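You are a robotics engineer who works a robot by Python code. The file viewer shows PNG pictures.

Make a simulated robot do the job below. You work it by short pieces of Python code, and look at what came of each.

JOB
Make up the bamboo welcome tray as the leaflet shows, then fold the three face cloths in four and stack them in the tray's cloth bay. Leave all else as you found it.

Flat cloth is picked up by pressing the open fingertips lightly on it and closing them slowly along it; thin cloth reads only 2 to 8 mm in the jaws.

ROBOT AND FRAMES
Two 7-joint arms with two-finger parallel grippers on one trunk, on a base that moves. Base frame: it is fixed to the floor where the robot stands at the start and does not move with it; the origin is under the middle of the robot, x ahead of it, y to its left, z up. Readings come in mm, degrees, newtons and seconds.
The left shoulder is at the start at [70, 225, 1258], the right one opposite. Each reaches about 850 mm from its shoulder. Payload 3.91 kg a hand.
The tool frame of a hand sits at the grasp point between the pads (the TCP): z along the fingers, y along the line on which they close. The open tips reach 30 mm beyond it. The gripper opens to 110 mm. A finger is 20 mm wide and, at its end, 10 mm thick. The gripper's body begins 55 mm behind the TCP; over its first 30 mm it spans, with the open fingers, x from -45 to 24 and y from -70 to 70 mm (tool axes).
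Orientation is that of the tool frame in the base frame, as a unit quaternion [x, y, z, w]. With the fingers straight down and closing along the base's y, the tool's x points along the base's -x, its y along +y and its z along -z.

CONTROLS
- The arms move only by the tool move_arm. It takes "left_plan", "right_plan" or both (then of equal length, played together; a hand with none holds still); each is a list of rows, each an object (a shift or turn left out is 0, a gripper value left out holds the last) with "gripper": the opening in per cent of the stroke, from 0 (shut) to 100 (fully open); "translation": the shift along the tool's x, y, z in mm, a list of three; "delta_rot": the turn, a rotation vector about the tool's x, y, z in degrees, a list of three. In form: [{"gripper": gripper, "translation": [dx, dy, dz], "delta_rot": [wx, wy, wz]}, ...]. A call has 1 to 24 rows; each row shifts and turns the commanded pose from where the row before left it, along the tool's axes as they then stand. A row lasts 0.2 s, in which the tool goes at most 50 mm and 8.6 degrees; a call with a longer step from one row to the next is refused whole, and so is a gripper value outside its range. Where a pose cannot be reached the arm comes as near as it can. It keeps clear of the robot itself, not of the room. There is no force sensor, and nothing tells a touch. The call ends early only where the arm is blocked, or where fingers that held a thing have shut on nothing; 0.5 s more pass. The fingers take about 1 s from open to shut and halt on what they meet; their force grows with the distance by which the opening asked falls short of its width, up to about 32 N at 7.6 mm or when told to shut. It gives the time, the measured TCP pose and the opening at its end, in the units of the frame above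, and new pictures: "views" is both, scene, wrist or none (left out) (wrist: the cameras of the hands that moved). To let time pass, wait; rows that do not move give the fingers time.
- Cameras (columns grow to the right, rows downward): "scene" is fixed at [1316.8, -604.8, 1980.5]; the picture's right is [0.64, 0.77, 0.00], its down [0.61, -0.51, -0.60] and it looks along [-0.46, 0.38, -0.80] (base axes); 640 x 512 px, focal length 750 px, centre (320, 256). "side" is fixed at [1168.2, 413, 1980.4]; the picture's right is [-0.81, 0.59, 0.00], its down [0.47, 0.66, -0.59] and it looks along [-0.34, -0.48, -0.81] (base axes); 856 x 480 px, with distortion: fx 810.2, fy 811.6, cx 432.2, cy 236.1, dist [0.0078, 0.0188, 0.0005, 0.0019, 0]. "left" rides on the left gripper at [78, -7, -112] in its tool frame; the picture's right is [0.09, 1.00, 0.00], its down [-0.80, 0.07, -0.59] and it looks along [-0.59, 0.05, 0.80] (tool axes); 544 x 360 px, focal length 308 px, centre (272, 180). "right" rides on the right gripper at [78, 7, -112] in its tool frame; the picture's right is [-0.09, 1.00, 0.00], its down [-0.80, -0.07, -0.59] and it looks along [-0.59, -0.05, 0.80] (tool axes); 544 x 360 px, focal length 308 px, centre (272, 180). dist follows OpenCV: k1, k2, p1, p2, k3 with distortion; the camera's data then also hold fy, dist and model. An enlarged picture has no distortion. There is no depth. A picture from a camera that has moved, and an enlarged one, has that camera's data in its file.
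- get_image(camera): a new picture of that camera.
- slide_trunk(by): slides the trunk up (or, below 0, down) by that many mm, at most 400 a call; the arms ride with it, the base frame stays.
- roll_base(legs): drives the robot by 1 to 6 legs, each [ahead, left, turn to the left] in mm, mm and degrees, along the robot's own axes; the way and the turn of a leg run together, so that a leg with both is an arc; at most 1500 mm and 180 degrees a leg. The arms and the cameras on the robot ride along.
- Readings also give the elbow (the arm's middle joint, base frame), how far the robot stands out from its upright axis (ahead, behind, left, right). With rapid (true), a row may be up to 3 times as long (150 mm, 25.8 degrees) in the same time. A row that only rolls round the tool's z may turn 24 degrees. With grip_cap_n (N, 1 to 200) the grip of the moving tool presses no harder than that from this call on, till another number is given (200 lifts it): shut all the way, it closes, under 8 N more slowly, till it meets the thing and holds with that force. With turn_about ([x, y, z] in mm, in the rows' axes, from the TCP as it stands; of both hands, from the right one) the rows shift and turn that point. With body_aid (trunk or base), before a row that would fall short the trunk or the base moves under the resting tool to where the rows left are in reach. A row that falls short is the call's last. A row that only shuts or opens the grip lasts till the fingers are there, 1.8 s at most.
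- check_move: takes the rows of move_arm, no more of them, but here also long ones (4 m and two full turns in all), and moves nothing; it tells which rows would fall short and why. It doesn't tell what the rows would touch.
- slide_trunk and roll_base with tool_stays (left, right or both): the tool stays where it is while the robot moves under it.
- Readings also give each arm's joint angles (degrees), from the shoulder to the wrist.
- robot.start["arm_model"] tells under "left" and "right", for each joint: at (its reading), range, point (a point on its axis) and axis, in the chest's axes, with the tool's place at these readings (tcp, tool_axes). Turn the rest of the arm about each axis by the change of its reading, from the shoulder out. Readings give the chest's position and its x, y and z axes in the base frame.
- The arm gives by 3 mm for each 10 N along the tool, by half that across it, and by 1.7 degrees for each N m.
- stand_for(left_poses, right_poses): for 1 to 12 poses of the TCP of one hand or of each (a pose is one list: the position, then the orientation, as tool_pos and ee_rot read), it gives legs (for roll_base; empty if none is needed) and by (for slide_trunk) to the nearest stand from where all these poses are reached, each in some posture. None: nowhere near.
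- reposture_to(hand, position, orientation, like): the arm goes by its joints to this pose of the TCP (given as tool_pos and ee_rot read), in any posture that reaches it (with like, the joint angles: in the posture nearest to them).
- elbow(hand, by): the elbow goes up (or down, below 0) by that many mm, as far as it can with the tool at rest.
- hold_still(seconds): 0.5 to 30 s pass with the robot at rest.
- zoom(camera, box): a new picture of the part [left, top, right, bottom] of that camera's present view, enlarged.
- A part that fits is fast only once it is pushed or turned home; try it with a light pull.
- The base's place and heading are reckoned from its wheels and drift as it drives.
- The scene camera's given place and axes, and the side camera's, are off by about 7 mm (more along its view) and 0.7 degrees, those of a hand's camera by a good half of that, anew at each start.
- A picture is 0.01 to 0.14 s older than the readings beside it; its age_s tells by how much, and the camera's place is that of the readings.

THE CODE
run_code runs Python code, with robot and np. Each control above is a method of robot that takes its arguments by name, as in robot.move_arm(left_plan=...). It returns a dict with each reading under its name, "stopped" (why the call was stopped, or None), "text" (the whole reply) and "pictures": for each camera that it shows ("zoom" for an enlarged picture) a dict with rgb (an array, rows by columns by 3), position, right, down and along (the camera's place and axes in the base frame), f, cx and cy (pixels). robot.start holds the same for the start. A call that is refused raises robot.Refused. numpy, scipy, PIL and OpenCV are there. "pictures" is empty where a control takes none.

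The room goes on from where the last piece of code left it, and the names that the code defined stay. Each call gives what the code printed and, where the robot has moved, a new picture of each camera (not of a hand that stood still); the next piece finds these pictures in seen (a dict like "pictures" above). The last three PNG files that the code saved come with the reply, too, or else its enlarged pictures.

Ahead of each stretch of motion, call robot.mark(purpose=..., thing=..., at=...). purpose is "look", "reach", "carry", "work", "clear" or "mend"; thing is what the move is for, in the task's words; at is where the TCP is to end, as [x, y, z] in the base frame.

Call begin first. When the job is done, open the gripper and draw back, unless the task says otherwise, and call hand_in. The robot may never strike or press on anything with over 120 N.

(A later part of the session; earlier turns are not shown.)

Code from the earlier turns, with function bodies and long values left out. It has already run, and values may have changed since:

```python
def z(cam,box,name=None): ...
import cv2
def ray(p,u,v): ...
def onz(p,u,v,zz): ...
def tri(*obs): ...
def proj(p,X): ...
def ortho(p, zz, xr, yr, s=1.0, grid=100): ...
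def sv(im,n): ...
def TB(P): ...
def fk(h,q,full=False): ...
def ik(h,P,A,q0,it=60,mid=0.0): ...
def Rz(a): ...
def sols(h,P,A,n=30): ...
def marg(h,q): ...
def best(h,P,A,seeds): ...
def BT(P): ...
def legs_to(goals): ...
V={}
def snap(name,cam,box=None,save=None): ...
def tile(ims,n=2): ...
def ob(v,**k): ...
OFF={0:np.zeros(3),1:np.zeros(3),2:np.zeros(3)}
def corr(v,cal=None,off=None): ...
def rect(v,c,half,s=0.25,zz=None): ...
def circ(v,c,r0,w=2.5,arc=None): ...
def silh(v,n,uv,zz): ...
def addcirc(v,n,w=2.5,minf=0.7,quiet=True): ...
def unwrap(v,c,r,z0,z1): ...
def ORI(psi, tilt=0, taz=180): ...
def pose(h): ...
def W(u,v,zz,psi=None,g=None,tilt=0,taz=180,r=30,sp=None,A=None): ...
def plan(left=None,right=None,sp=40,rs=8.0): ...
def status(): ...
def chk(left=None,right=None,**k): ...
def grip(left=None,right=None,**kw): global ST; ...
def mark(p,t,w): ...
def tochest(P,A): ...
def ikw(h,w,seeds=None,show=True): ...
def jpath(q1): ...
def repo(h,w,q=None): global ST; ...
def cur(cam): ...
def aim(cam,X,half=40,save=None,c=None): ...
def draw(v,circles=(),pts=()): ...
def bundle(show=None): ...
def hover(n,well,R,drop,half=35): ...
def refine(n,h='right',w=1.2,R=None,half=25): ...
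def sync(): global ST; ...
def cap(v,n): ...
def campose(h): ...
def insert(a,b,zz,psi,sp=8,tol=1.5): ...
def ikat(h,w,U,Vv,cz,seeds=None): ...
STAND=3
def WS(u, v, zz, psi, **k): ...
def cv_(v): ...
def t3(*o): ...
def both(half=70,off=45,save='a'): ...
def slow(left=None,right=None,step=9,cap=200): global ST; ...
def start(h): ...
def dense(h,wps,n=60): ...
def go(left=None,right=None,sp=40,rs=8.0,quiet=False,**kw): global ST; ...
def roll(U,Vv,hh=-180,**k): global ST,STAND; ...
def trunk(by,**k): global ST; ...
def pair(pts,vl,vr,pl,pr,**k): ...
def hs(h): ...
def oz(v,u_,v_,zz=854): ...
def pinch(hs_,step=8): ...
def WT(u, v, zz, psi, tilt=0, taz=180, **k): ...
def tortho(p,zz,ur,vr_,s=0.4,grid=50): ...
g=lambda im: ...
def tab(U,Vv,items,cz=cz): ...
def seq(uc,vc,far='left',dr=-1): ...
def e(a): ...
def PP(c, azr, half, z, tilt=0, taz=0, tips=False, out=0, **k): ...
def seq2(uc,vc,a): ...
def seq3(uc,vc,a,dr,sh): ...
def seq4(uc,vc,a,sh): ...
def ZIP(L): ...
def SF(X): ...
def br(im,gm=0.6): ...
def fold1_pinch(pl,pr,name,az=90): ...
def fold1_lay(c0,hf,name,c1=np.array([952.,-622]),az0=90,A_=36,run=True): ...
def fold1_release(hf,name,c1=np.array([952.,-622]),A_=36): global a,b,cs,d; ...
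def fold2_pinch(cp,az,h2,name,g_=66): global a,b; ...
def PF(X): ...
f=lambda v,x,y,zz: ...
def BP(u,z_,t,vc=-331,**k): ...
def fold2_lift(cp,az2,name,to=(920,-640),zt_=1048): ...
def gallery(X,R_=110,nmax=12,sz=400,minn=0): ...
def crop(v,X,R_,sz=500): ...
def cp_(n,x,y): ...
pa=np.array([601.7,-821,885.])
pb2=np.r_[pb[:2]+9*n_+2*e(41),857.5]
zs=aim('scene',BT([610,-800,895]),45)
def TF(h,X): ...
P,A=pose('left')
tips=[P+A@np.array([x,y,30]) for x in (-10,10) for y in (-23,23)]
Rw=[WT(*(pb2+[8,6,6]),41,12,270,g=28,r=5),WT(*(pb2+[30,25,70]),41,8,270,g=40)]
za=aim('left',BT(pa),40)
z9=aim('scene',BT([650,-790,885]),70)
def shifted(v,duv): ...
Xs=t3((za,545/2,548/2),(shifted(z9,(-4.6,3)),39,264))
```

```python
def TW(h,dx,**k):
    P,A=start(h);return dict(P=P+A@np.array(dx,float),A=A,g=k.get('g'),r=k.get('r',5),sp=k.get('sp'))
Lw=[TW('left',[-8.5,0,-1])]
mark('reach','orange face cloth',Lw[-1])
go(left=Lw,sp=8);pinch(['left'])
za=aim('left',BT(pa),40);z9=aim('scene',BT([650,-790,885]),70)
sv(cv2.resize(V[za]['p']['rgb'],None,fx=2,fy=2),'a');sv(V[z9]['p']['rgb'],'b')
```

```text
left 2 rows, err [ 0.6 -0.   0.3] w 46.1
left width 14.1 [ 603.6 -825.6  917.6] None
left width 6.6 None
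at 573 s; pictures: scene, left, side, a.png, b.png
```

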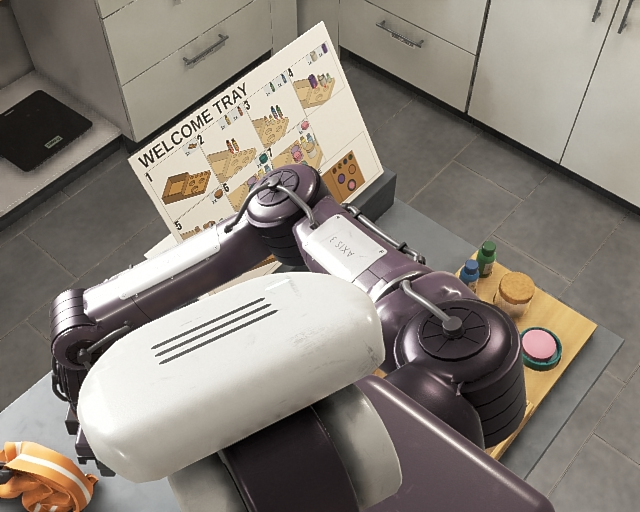

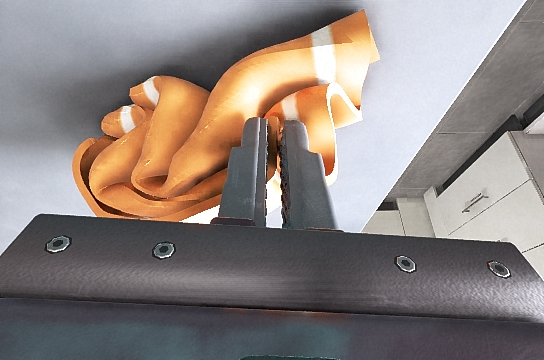

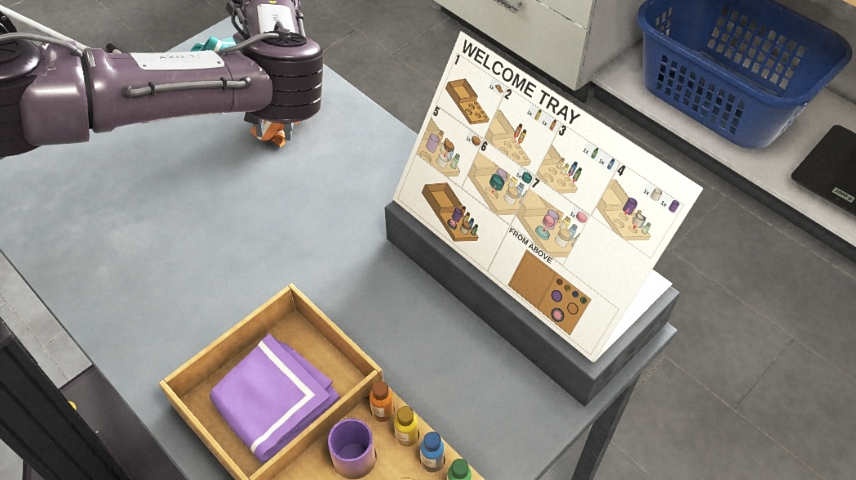

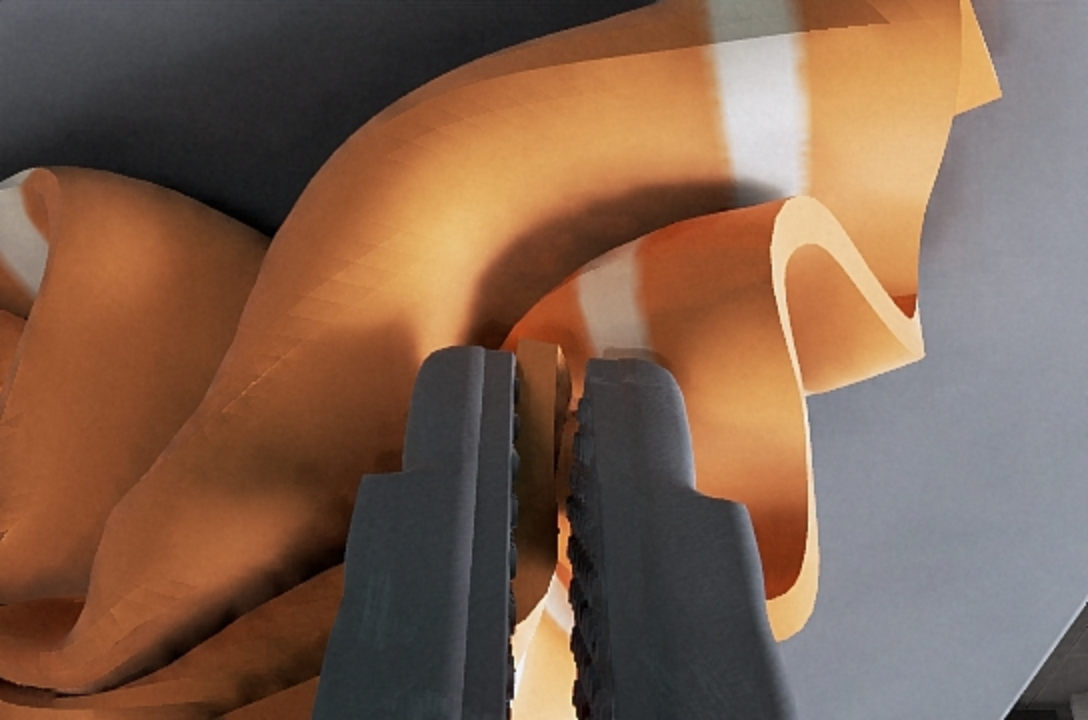

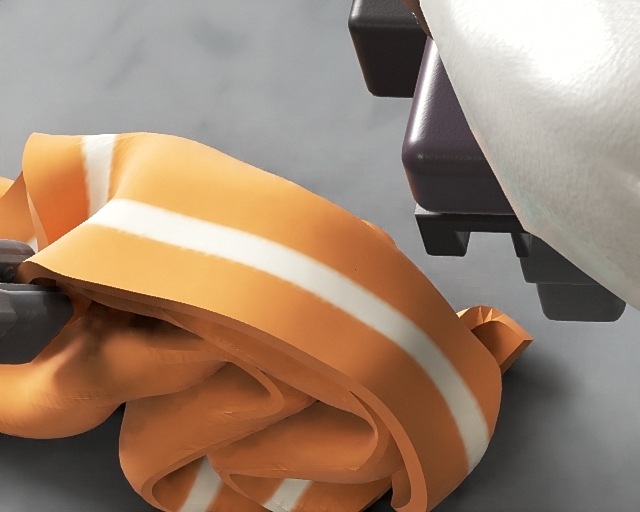

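```python
Lw=[WT(615,-825,935,-96,22,92,r=25),WT(680,-880,985,-96,14,92)]
r=chk(left=Lw,sp=18)
if 'every row' in r['text']:
    mark('work','orange face cloth',Lw[-1])
    go(left=Lw,sp=18)
    a=hs('left');b=hs('right');z9=aim('scene',BT([680,-790,900]),90)
    sv(cv2.resize(V[a]['p']['rgb'],None,fx=2,fy=2),'a');sv(cv2.resize(V[b]['p']['rgb'],None,fx=2,fy=2),'b');sv(V[z9]['p']['rgb'],'c')
```

```text
9 rows: every row is in reach
left 9 rows, err [0.  0.3 0.5] w 6.6
at 575 s; pictures: scene, left, side, a.png, b.png, c.png
```

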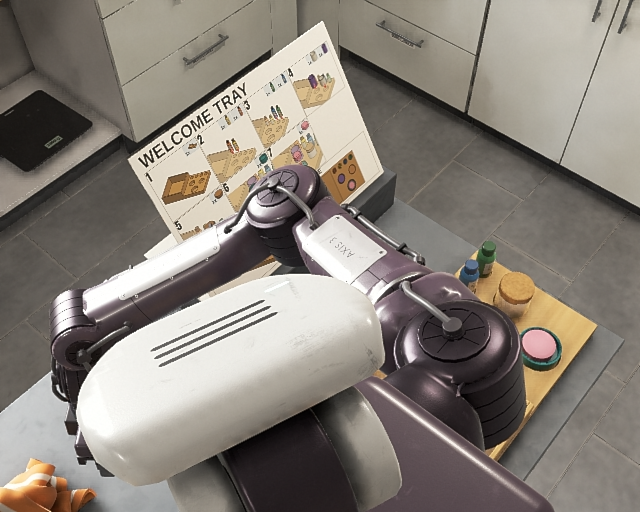

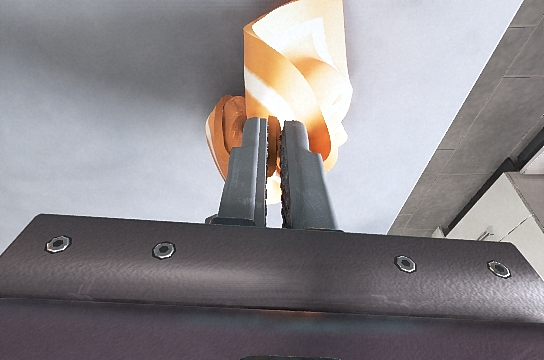

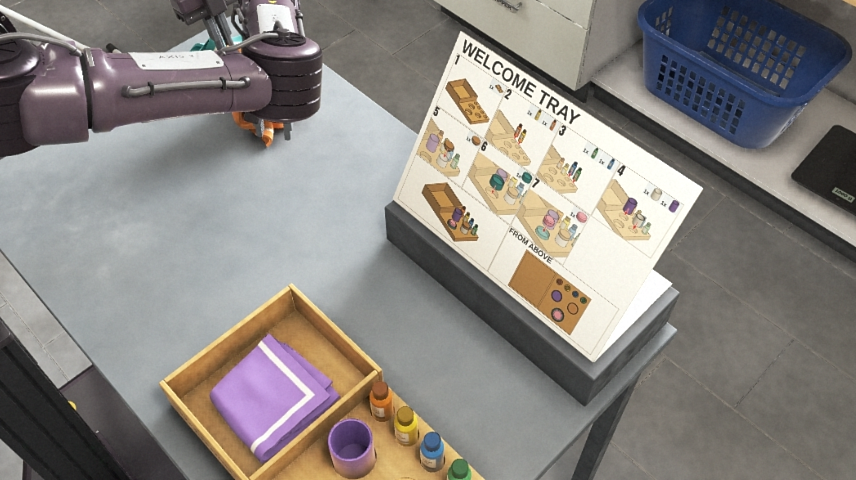

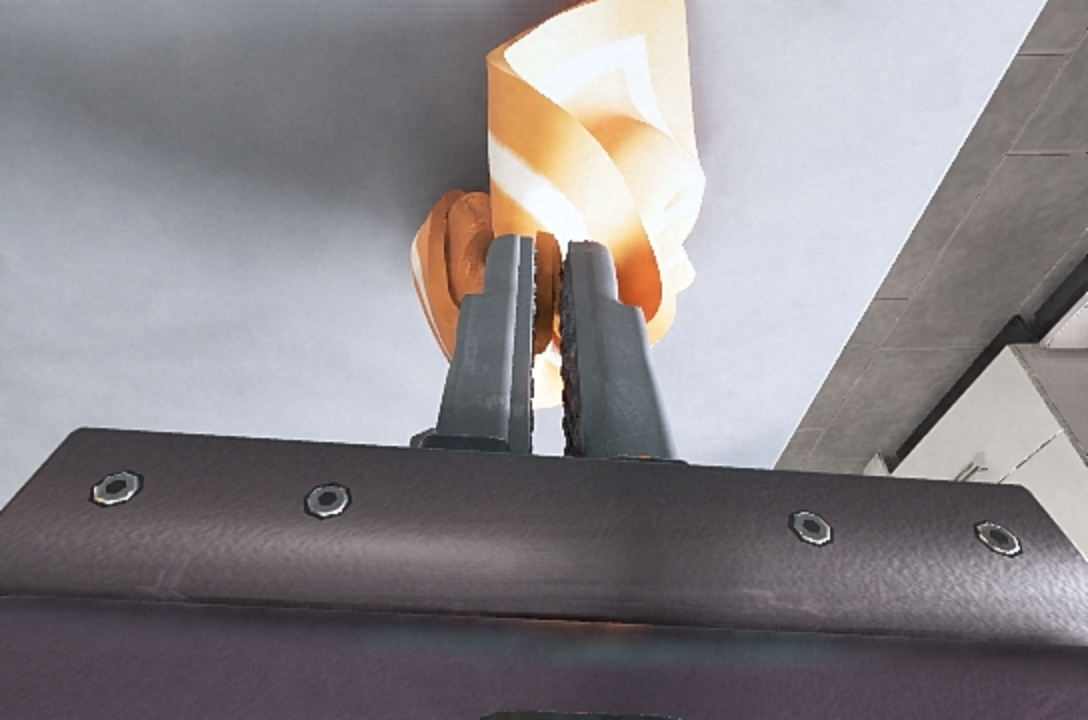

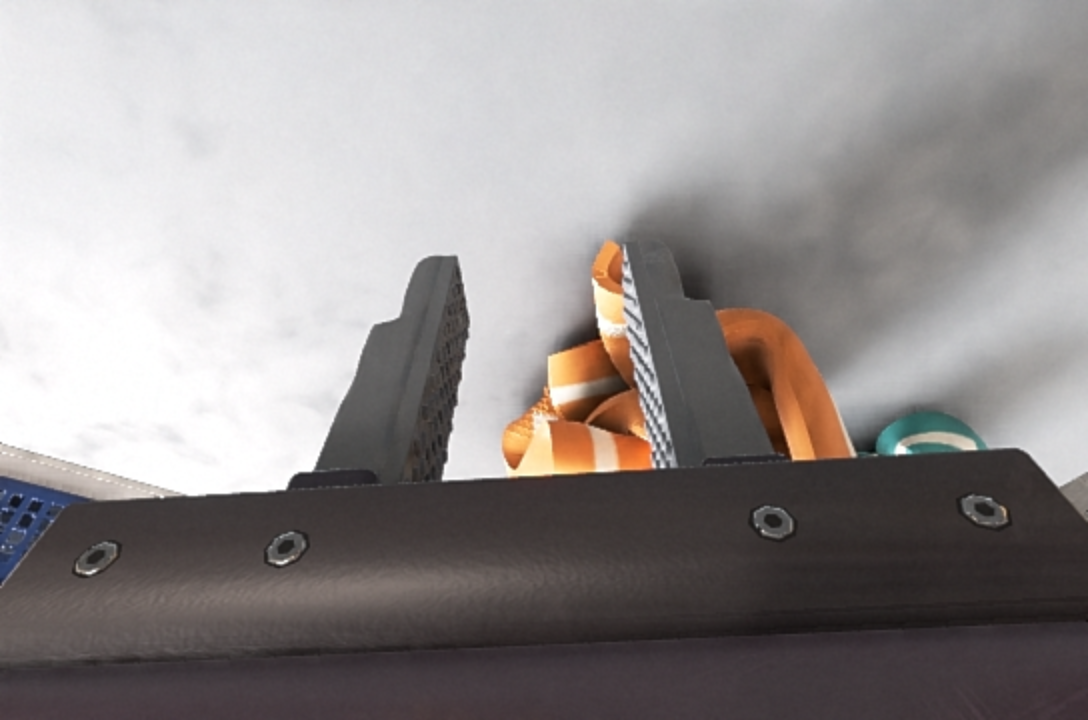

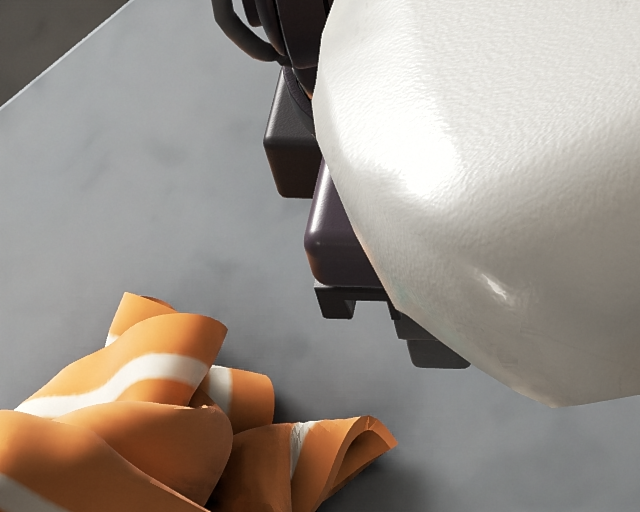

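```python
z1=aim('side',BT([715,-745,865]),35);z2=aim('scene',BT([710,-745,865]),40);zb=aim('right',BT([710,-745,865]),45)
sv(V[z1]['p']['rgb'],'a');sv(V[z2]['p']['rgb'],'b');sv(V[zb]['p']['rgb'],'c')
```

```text
at 575 s; pictures: a.png, b.png, c.png
```

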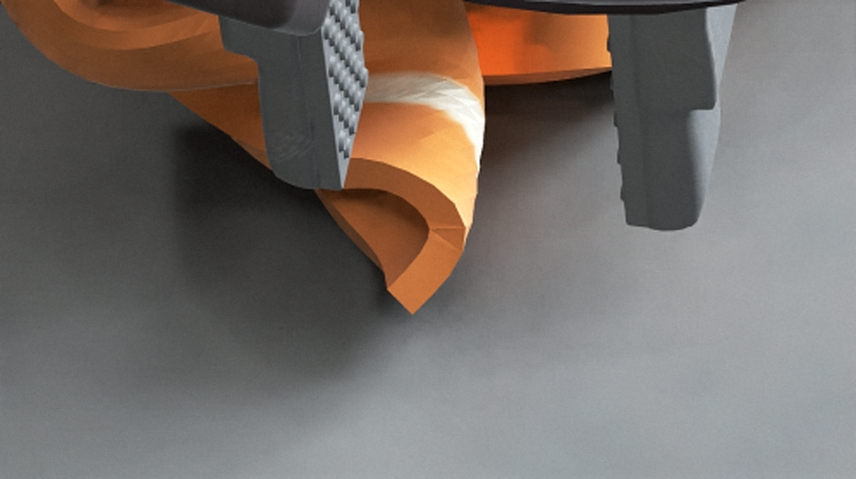

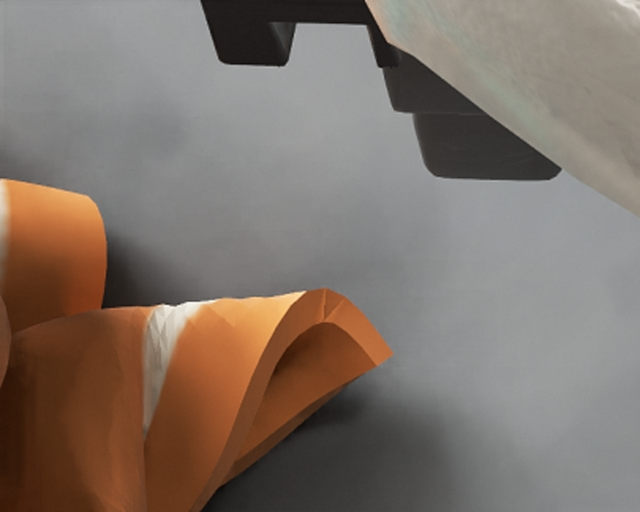

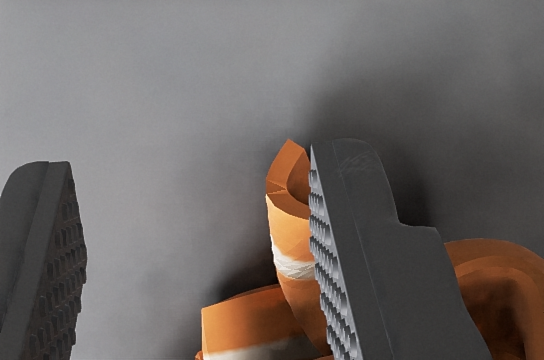

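```python
Bf=t3((z1,413,314),(z2,394,354));Kf=t3((z1,465,228),(z2,325,289));Sf=t3((z1,440,85),(z2,160,320));Ef=t3((z1,345,160),(z2,262,365))
print('corner',Bf,'kink',Kf,'stripe',Sf,'edge',Ef)
print('hand',oz(zb,290,138,Bf[0][2]),oz(zb,266,193,Kf[0][2]))
print([oz(z2,x,y,852) for x,y in ((300,428),(230,485))])
```

```text
corner (array([ 721.3, -744.6,  854.4]), np.float64(0.4)) kink (array([ 709. , -745.7,  863.1]), np.float64(0.3)) stripe (array([ 696.4, -766.1,  869.3]), np.float64(0.2)) edge (array([ 717. , -760.4,  873.6]), np.float64(0.6))
hand [ 718.3 -746.2  854.4] [ 705.5 -746.6  863.1]
[array([ 718.8, -761.7,  852. ]), array([ 717.6, -774.6,  852. ])]
at 575 s; pictures: none, as the robot has not moved
```

```python
pb=np.array([712,-752.,853])
Rw=[WT(*(pb+[3,6,40]),55,6,235,g=40,r=12),WT(*pb,55,6,235,g=40,sp=12)]
r=chk(right=Rw,sp=22)
if 'every row' in r['text']:
    mark('reach','orange face cloth',Rw[-1])
    go(right=Rw,sp=22);pinch(['right'])
    zb=aim('right',BT(pb+[0,0,8]),40);sv(cv2.resize(V[zb]['p']['rgb'],None,fx=2,fy=2),'b')
```

```text
7 rows: every row is in reach
right 7 rows, err [-0.1  0.4 -0. ] w 38.4
right width 16.3 [ 713.9 -748.4  883.1] None
right width 2.6 None
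at 585 s; pictures: scene, right, side, b.png
```

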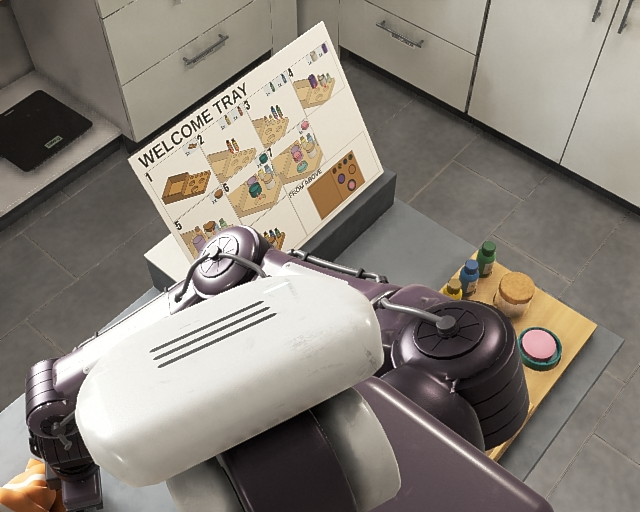

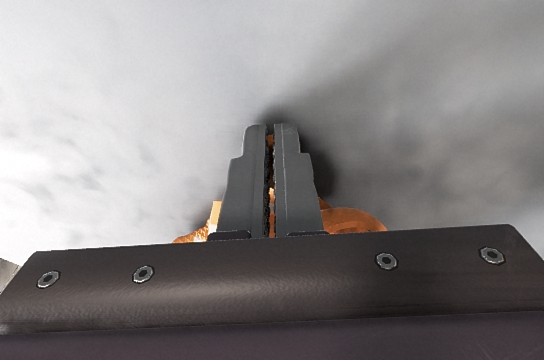

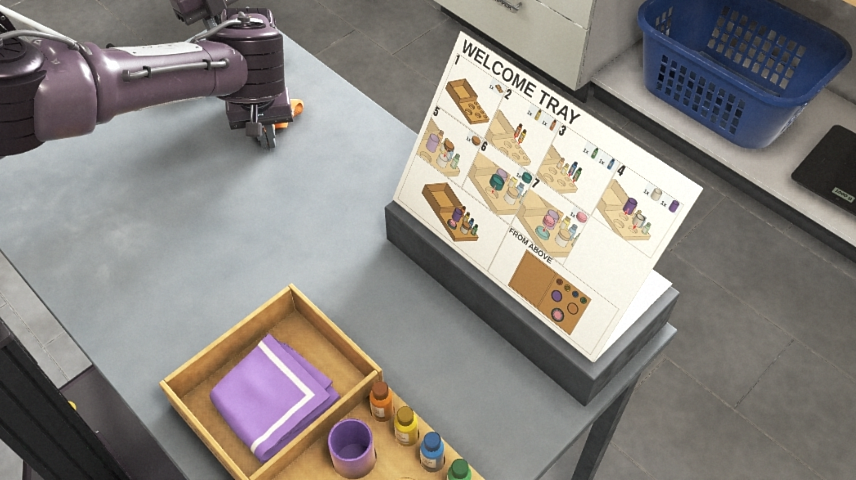

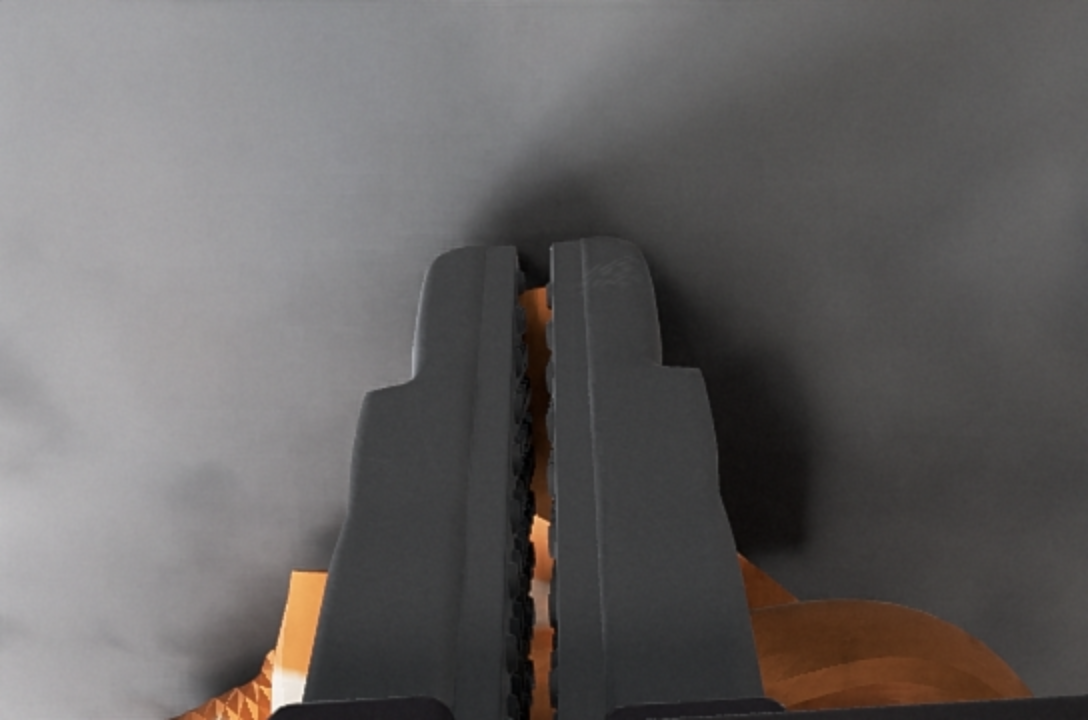

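```python
Lw=[WT(730,-870,1040,-94,8,90,r=50),WT(840,-845,1150,-90,4,90)]
Rw=[WT(745,-700,980,70,4,250,r=50),WT(840,-645,1150,90,4,270)]
r=chk(left=Lw,right=Rw,sp=24)
if 'every row' in r['text']:
    mark('work','orange face cloth',Rw[-1])
    go(left=Lw,right=Rw,sp=24)
    ST=robot.hold_still(seconds=2)
    a=hs('left');b=hs('right');z9=aim('side',BT([840,-745,1020]),200)
    sv(cv2.resize(V[a]['p']['rgb'],None,fx=2,fy=2),'a');sv(cv2.resize(V[b]['p']['rgb'],None,fx=2,fy=2),'b');sv(V[z9]['p']['rgb'],'c')
```

```text
16 rows: every row is in reach
left 16 rows, err [0.8 1.1 0.6] w 6.6
right 16 rows, err [ 1.8  0.7 -0.4] w 2.6
at 592 s; pictures: scene, right, left, side, a.png, b.png, c.png
```

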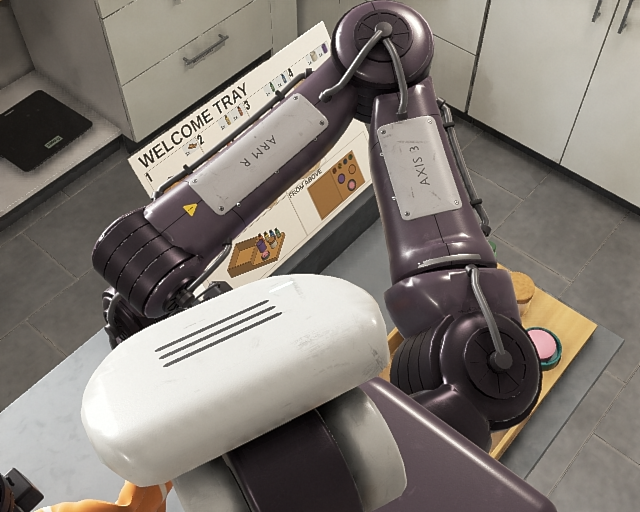

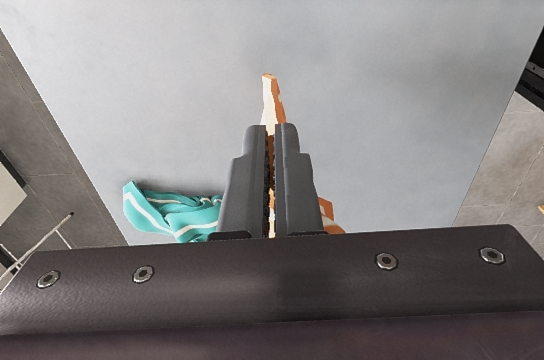

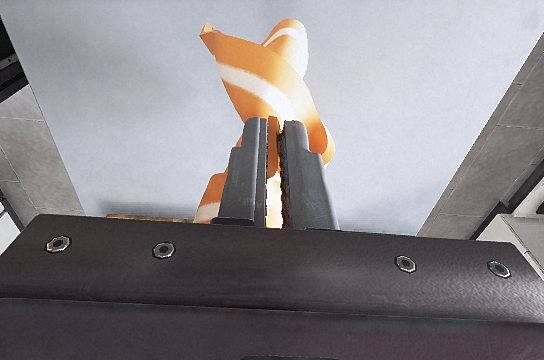

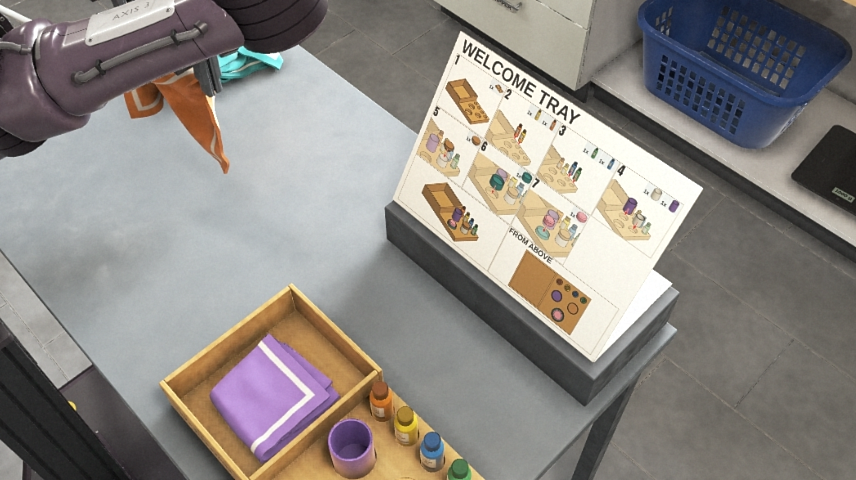

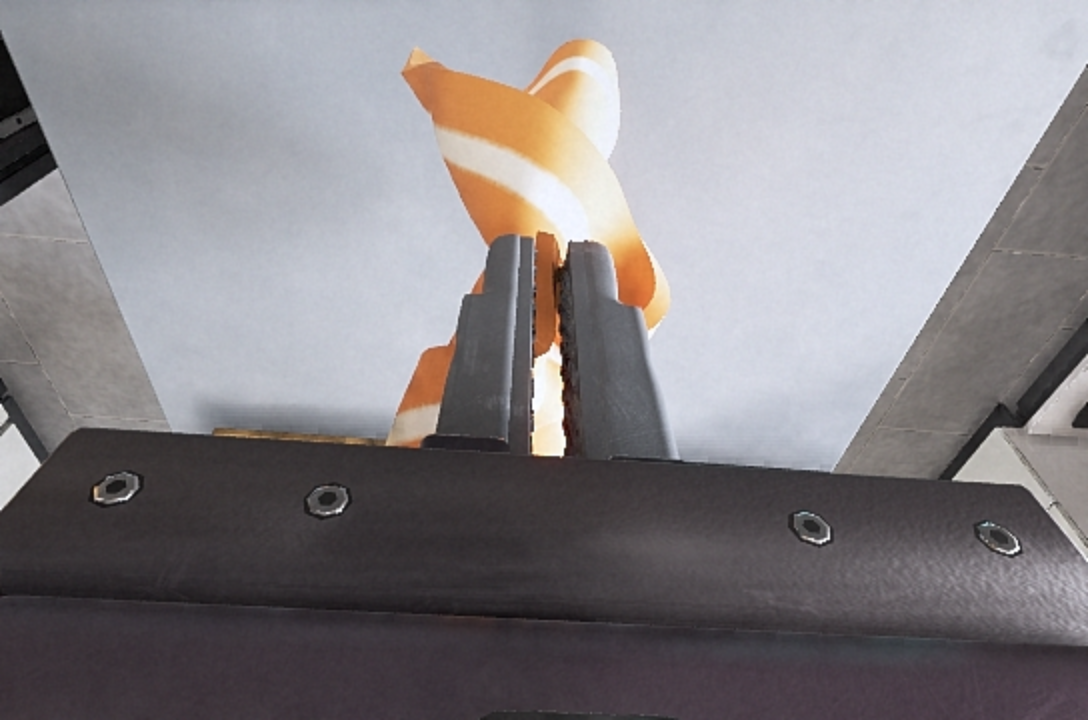

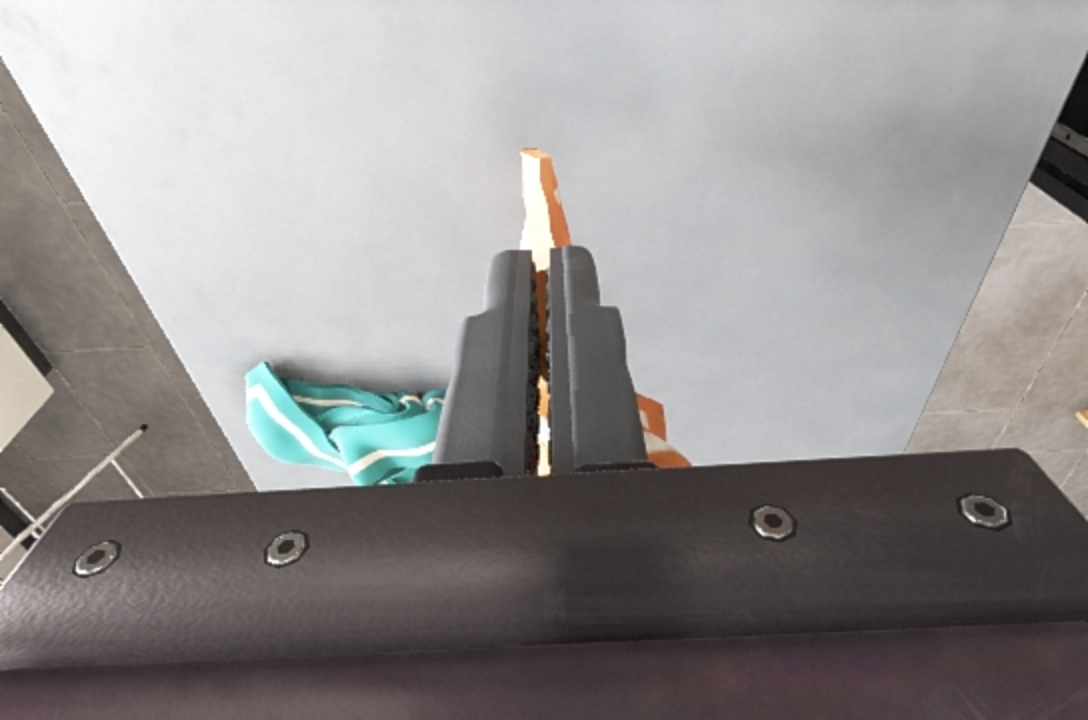

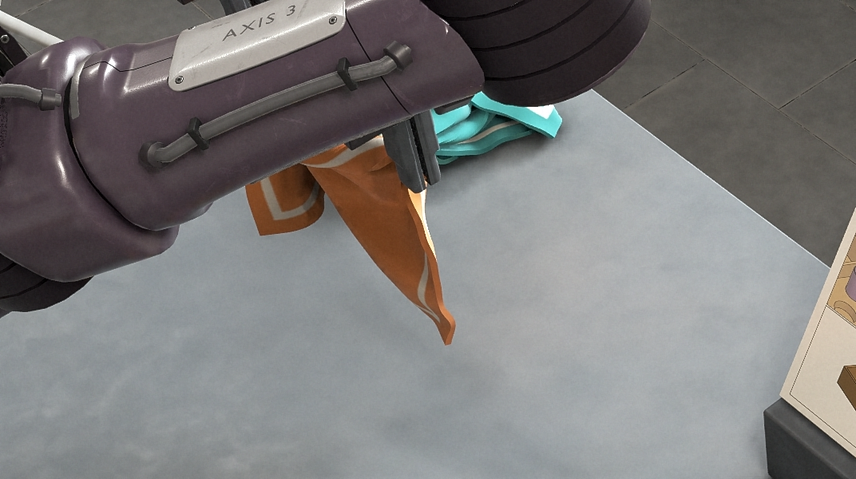

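```python
mark('carry','orange face cloth',BT([952,-640,1180]))
roll(1310,-644)
Lw=[WT(960,-748,1150,-90,4,90)];Rw=[WT(960,-520,1150,100,4,270)]
go(left=Lw,right=Rw,sp=10)
status()
a=hs('left');b=hs('right');z9=aim('side',BT([960,-640,1020]),170);z8=aim('scene',BT([960,-600,1020]),170)
sv(cv2.resize(V[a]['p']['rgb'],None,fx=2,fy=2),'a');sv(cv2.resize(V[b]['p']['rgb'],None,fx=2,fy=2),'b');sv(tile([V[z9]['p']['rgb'],V[z8]['p']['rgb']]),'c')
```

```text
base [1307.7 -648.2] -171.3 None
left 3 rows, err [-1.3 -1.5 -0.2] w 6.6
right 3 rows, err [-2.3 -1.  -0.5] w 2.6
left [ 958.7 -751.6 1179.7] psi 269.9 tilt 4.0 w 6.6 [ 116.   39. -111.  131.  -70.   12.   90.] elb [ 1017. -1044.  1515.]
right [ 957.7 -518.9 1179.4] psi 99.8 tilt 4.0 w 2.6 [ 116.   43. -111.  132.  -71.   12.   78.] elb [1027. -228. 1510.]
t 595.3 stopped None
at 595 s; pictures: scene, right, left, side, a.png, b.png, c.png
```

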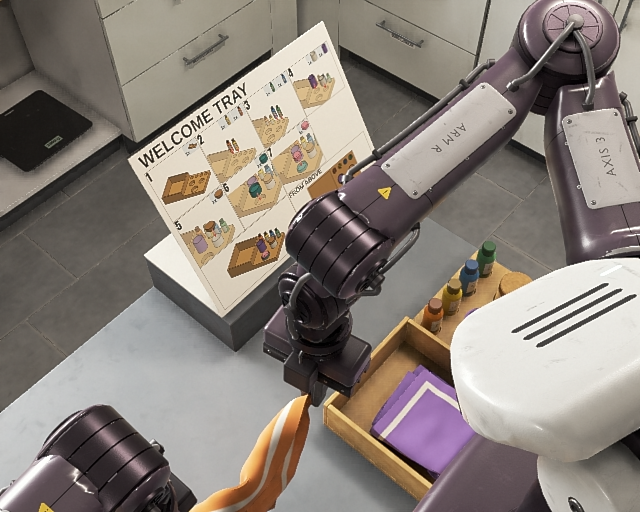

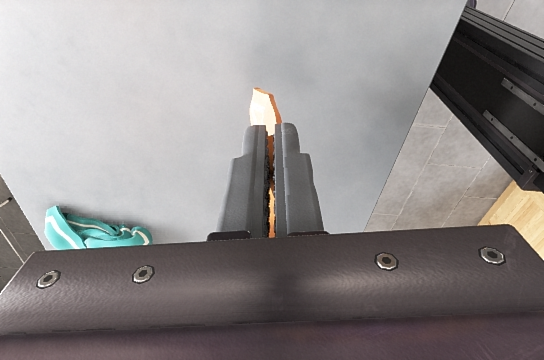

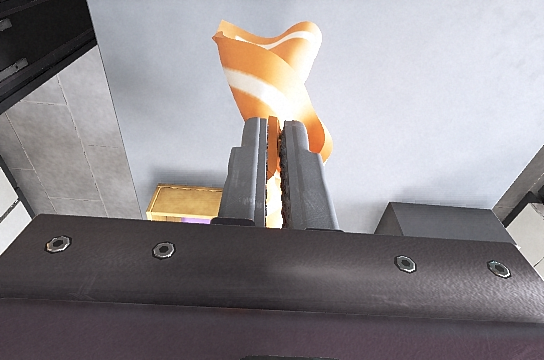

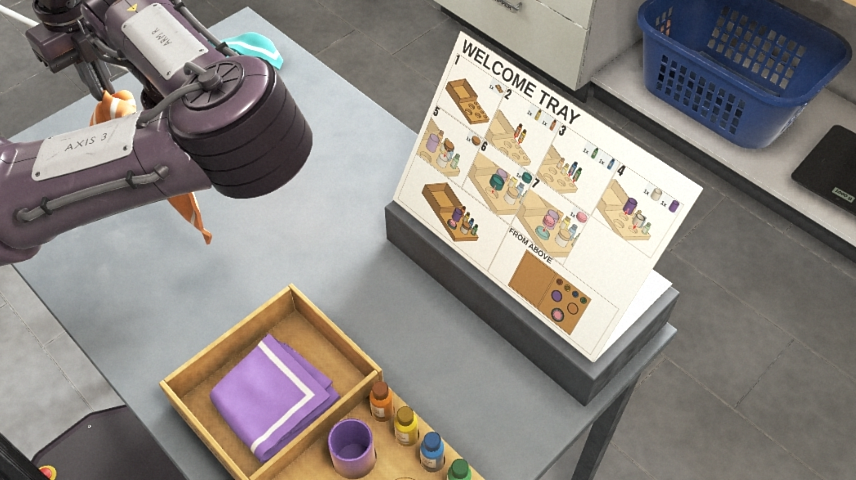

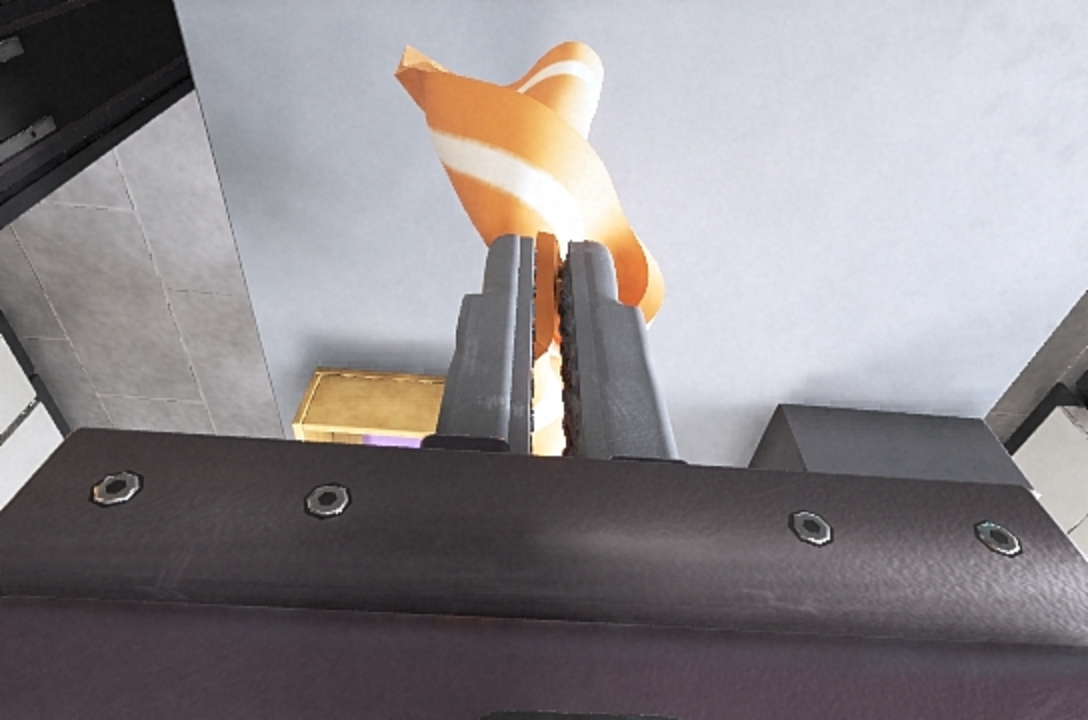

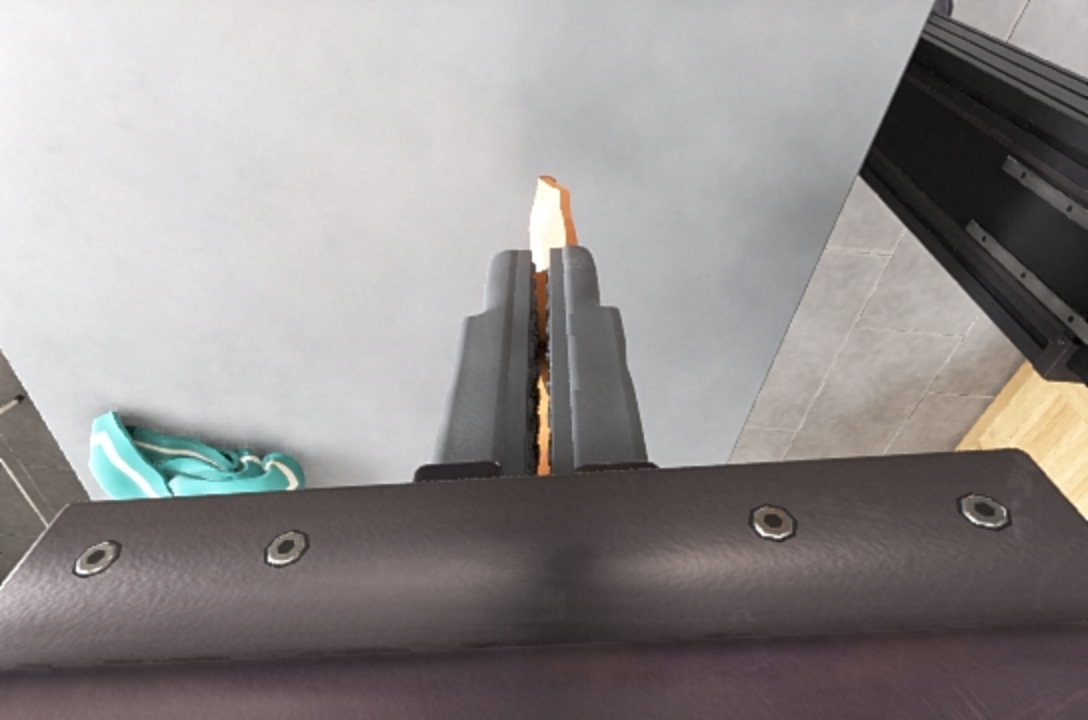

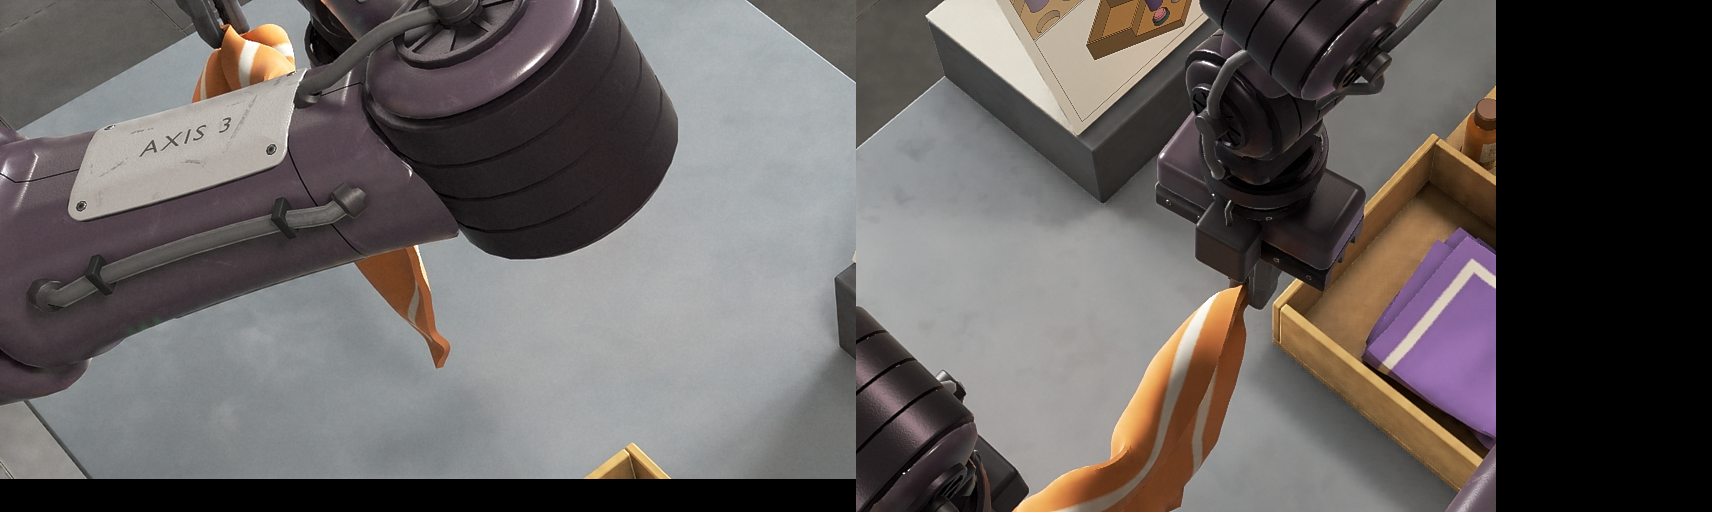

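```python
ptsR=[(1062,1128,12),(1010,1098,12),(935,1058,10),(850,975,6),(800,885,3),(778,859,0)]
ptsL=[(1062,1062,12),(1010,1030,12),(935,988,10),(875,920,6),(855,875,3),(850,860,0)]
Lw=[WT(u,-738,z_,-90,t,0,r=30) for i,(u,z_,t) in enumerate(ptsL)]
Rw=[WT(u,-520,z_,100+25*min(i/3,1),t,0,r=30) for i,(u,z_,t) in enumerate(ptsR)]
r=chk(left=Lw,right=Rw,sp=22)
if 'every row' in r['text']:
    mark('work','orange face cloth',Rw[-1])
    go(left=Lw,right=Rw,sp=22)
    a=hs('left');b=hs('right');z9=aim('side',BT([900,-640,870]),150);z8=aim('scene',BT([880,-600,870]),170)
    sv(cv2.resize(V[a]['p']['rgb'],None,fx=2,fy=2),'a');sv(tile([V[z9]['p']['rgb'],V[z8]['p']['rgb']]),'c')
```

```text
25 rows: every row is in reach
left 25 rows, err [-0.9 -0.3  0. ] w 6.6
right 25 rows, err [-0.2 -0.9 -0.8] w 2.6
at 604 s; pictures: scene, right, left, side, a.png, c.png
```

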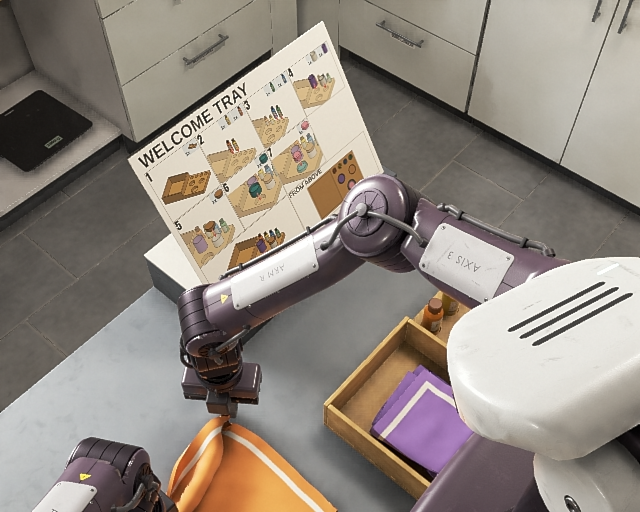

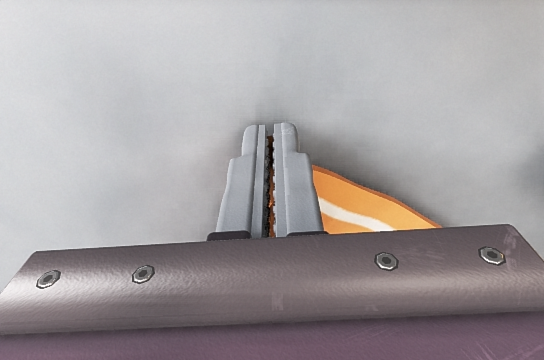

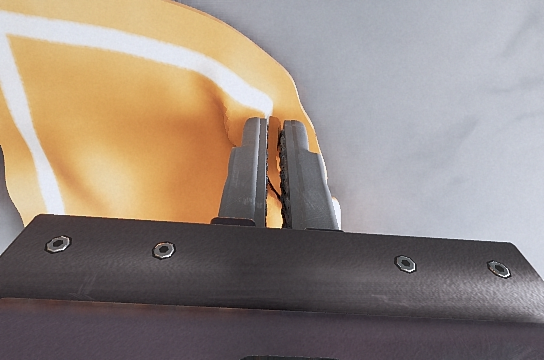

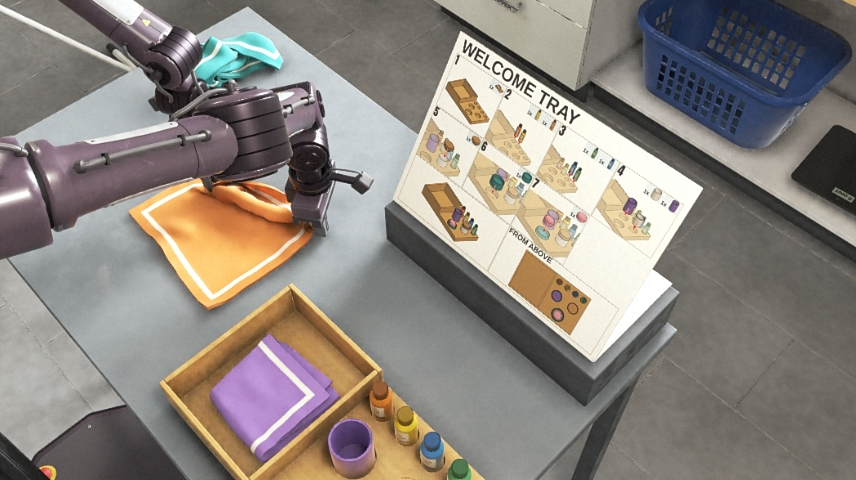

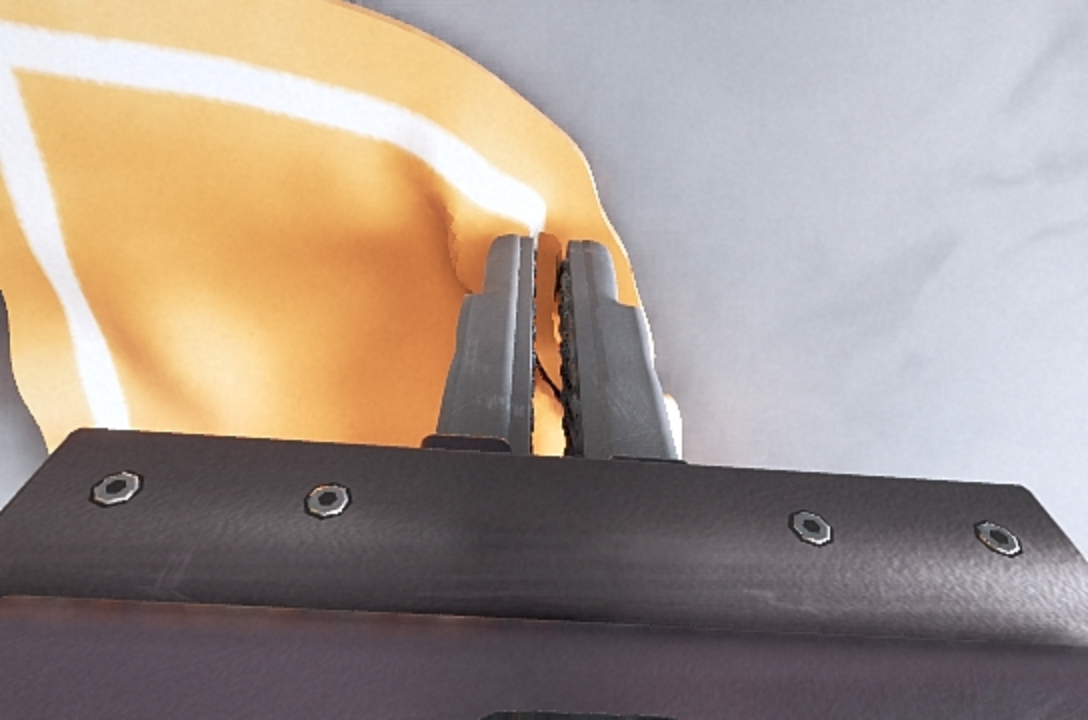

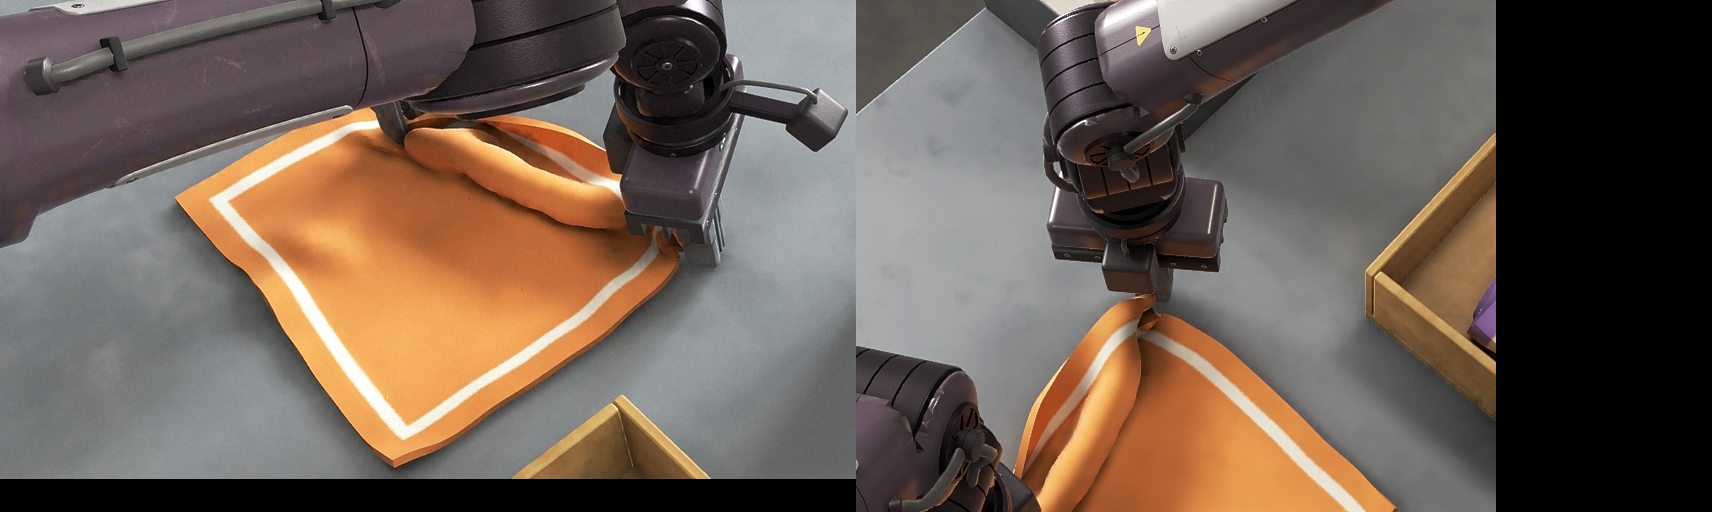

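```python
mark('mend','orange face cloth',Lw[-1])
grip(left=22)
za=aim('left',BT([850,-735,865]),55);z9=aim('side',BT([830,-680,870]),90)
sv(cv2.resize(V[za]['p']['rgb'],None,fx=2,fy=2),'a');sv(V[z9]['p']['rgb'],'c')
```

```text
left width 22.6 None
at 605 s; pictures: scene, left, side, a.png, c.png
```

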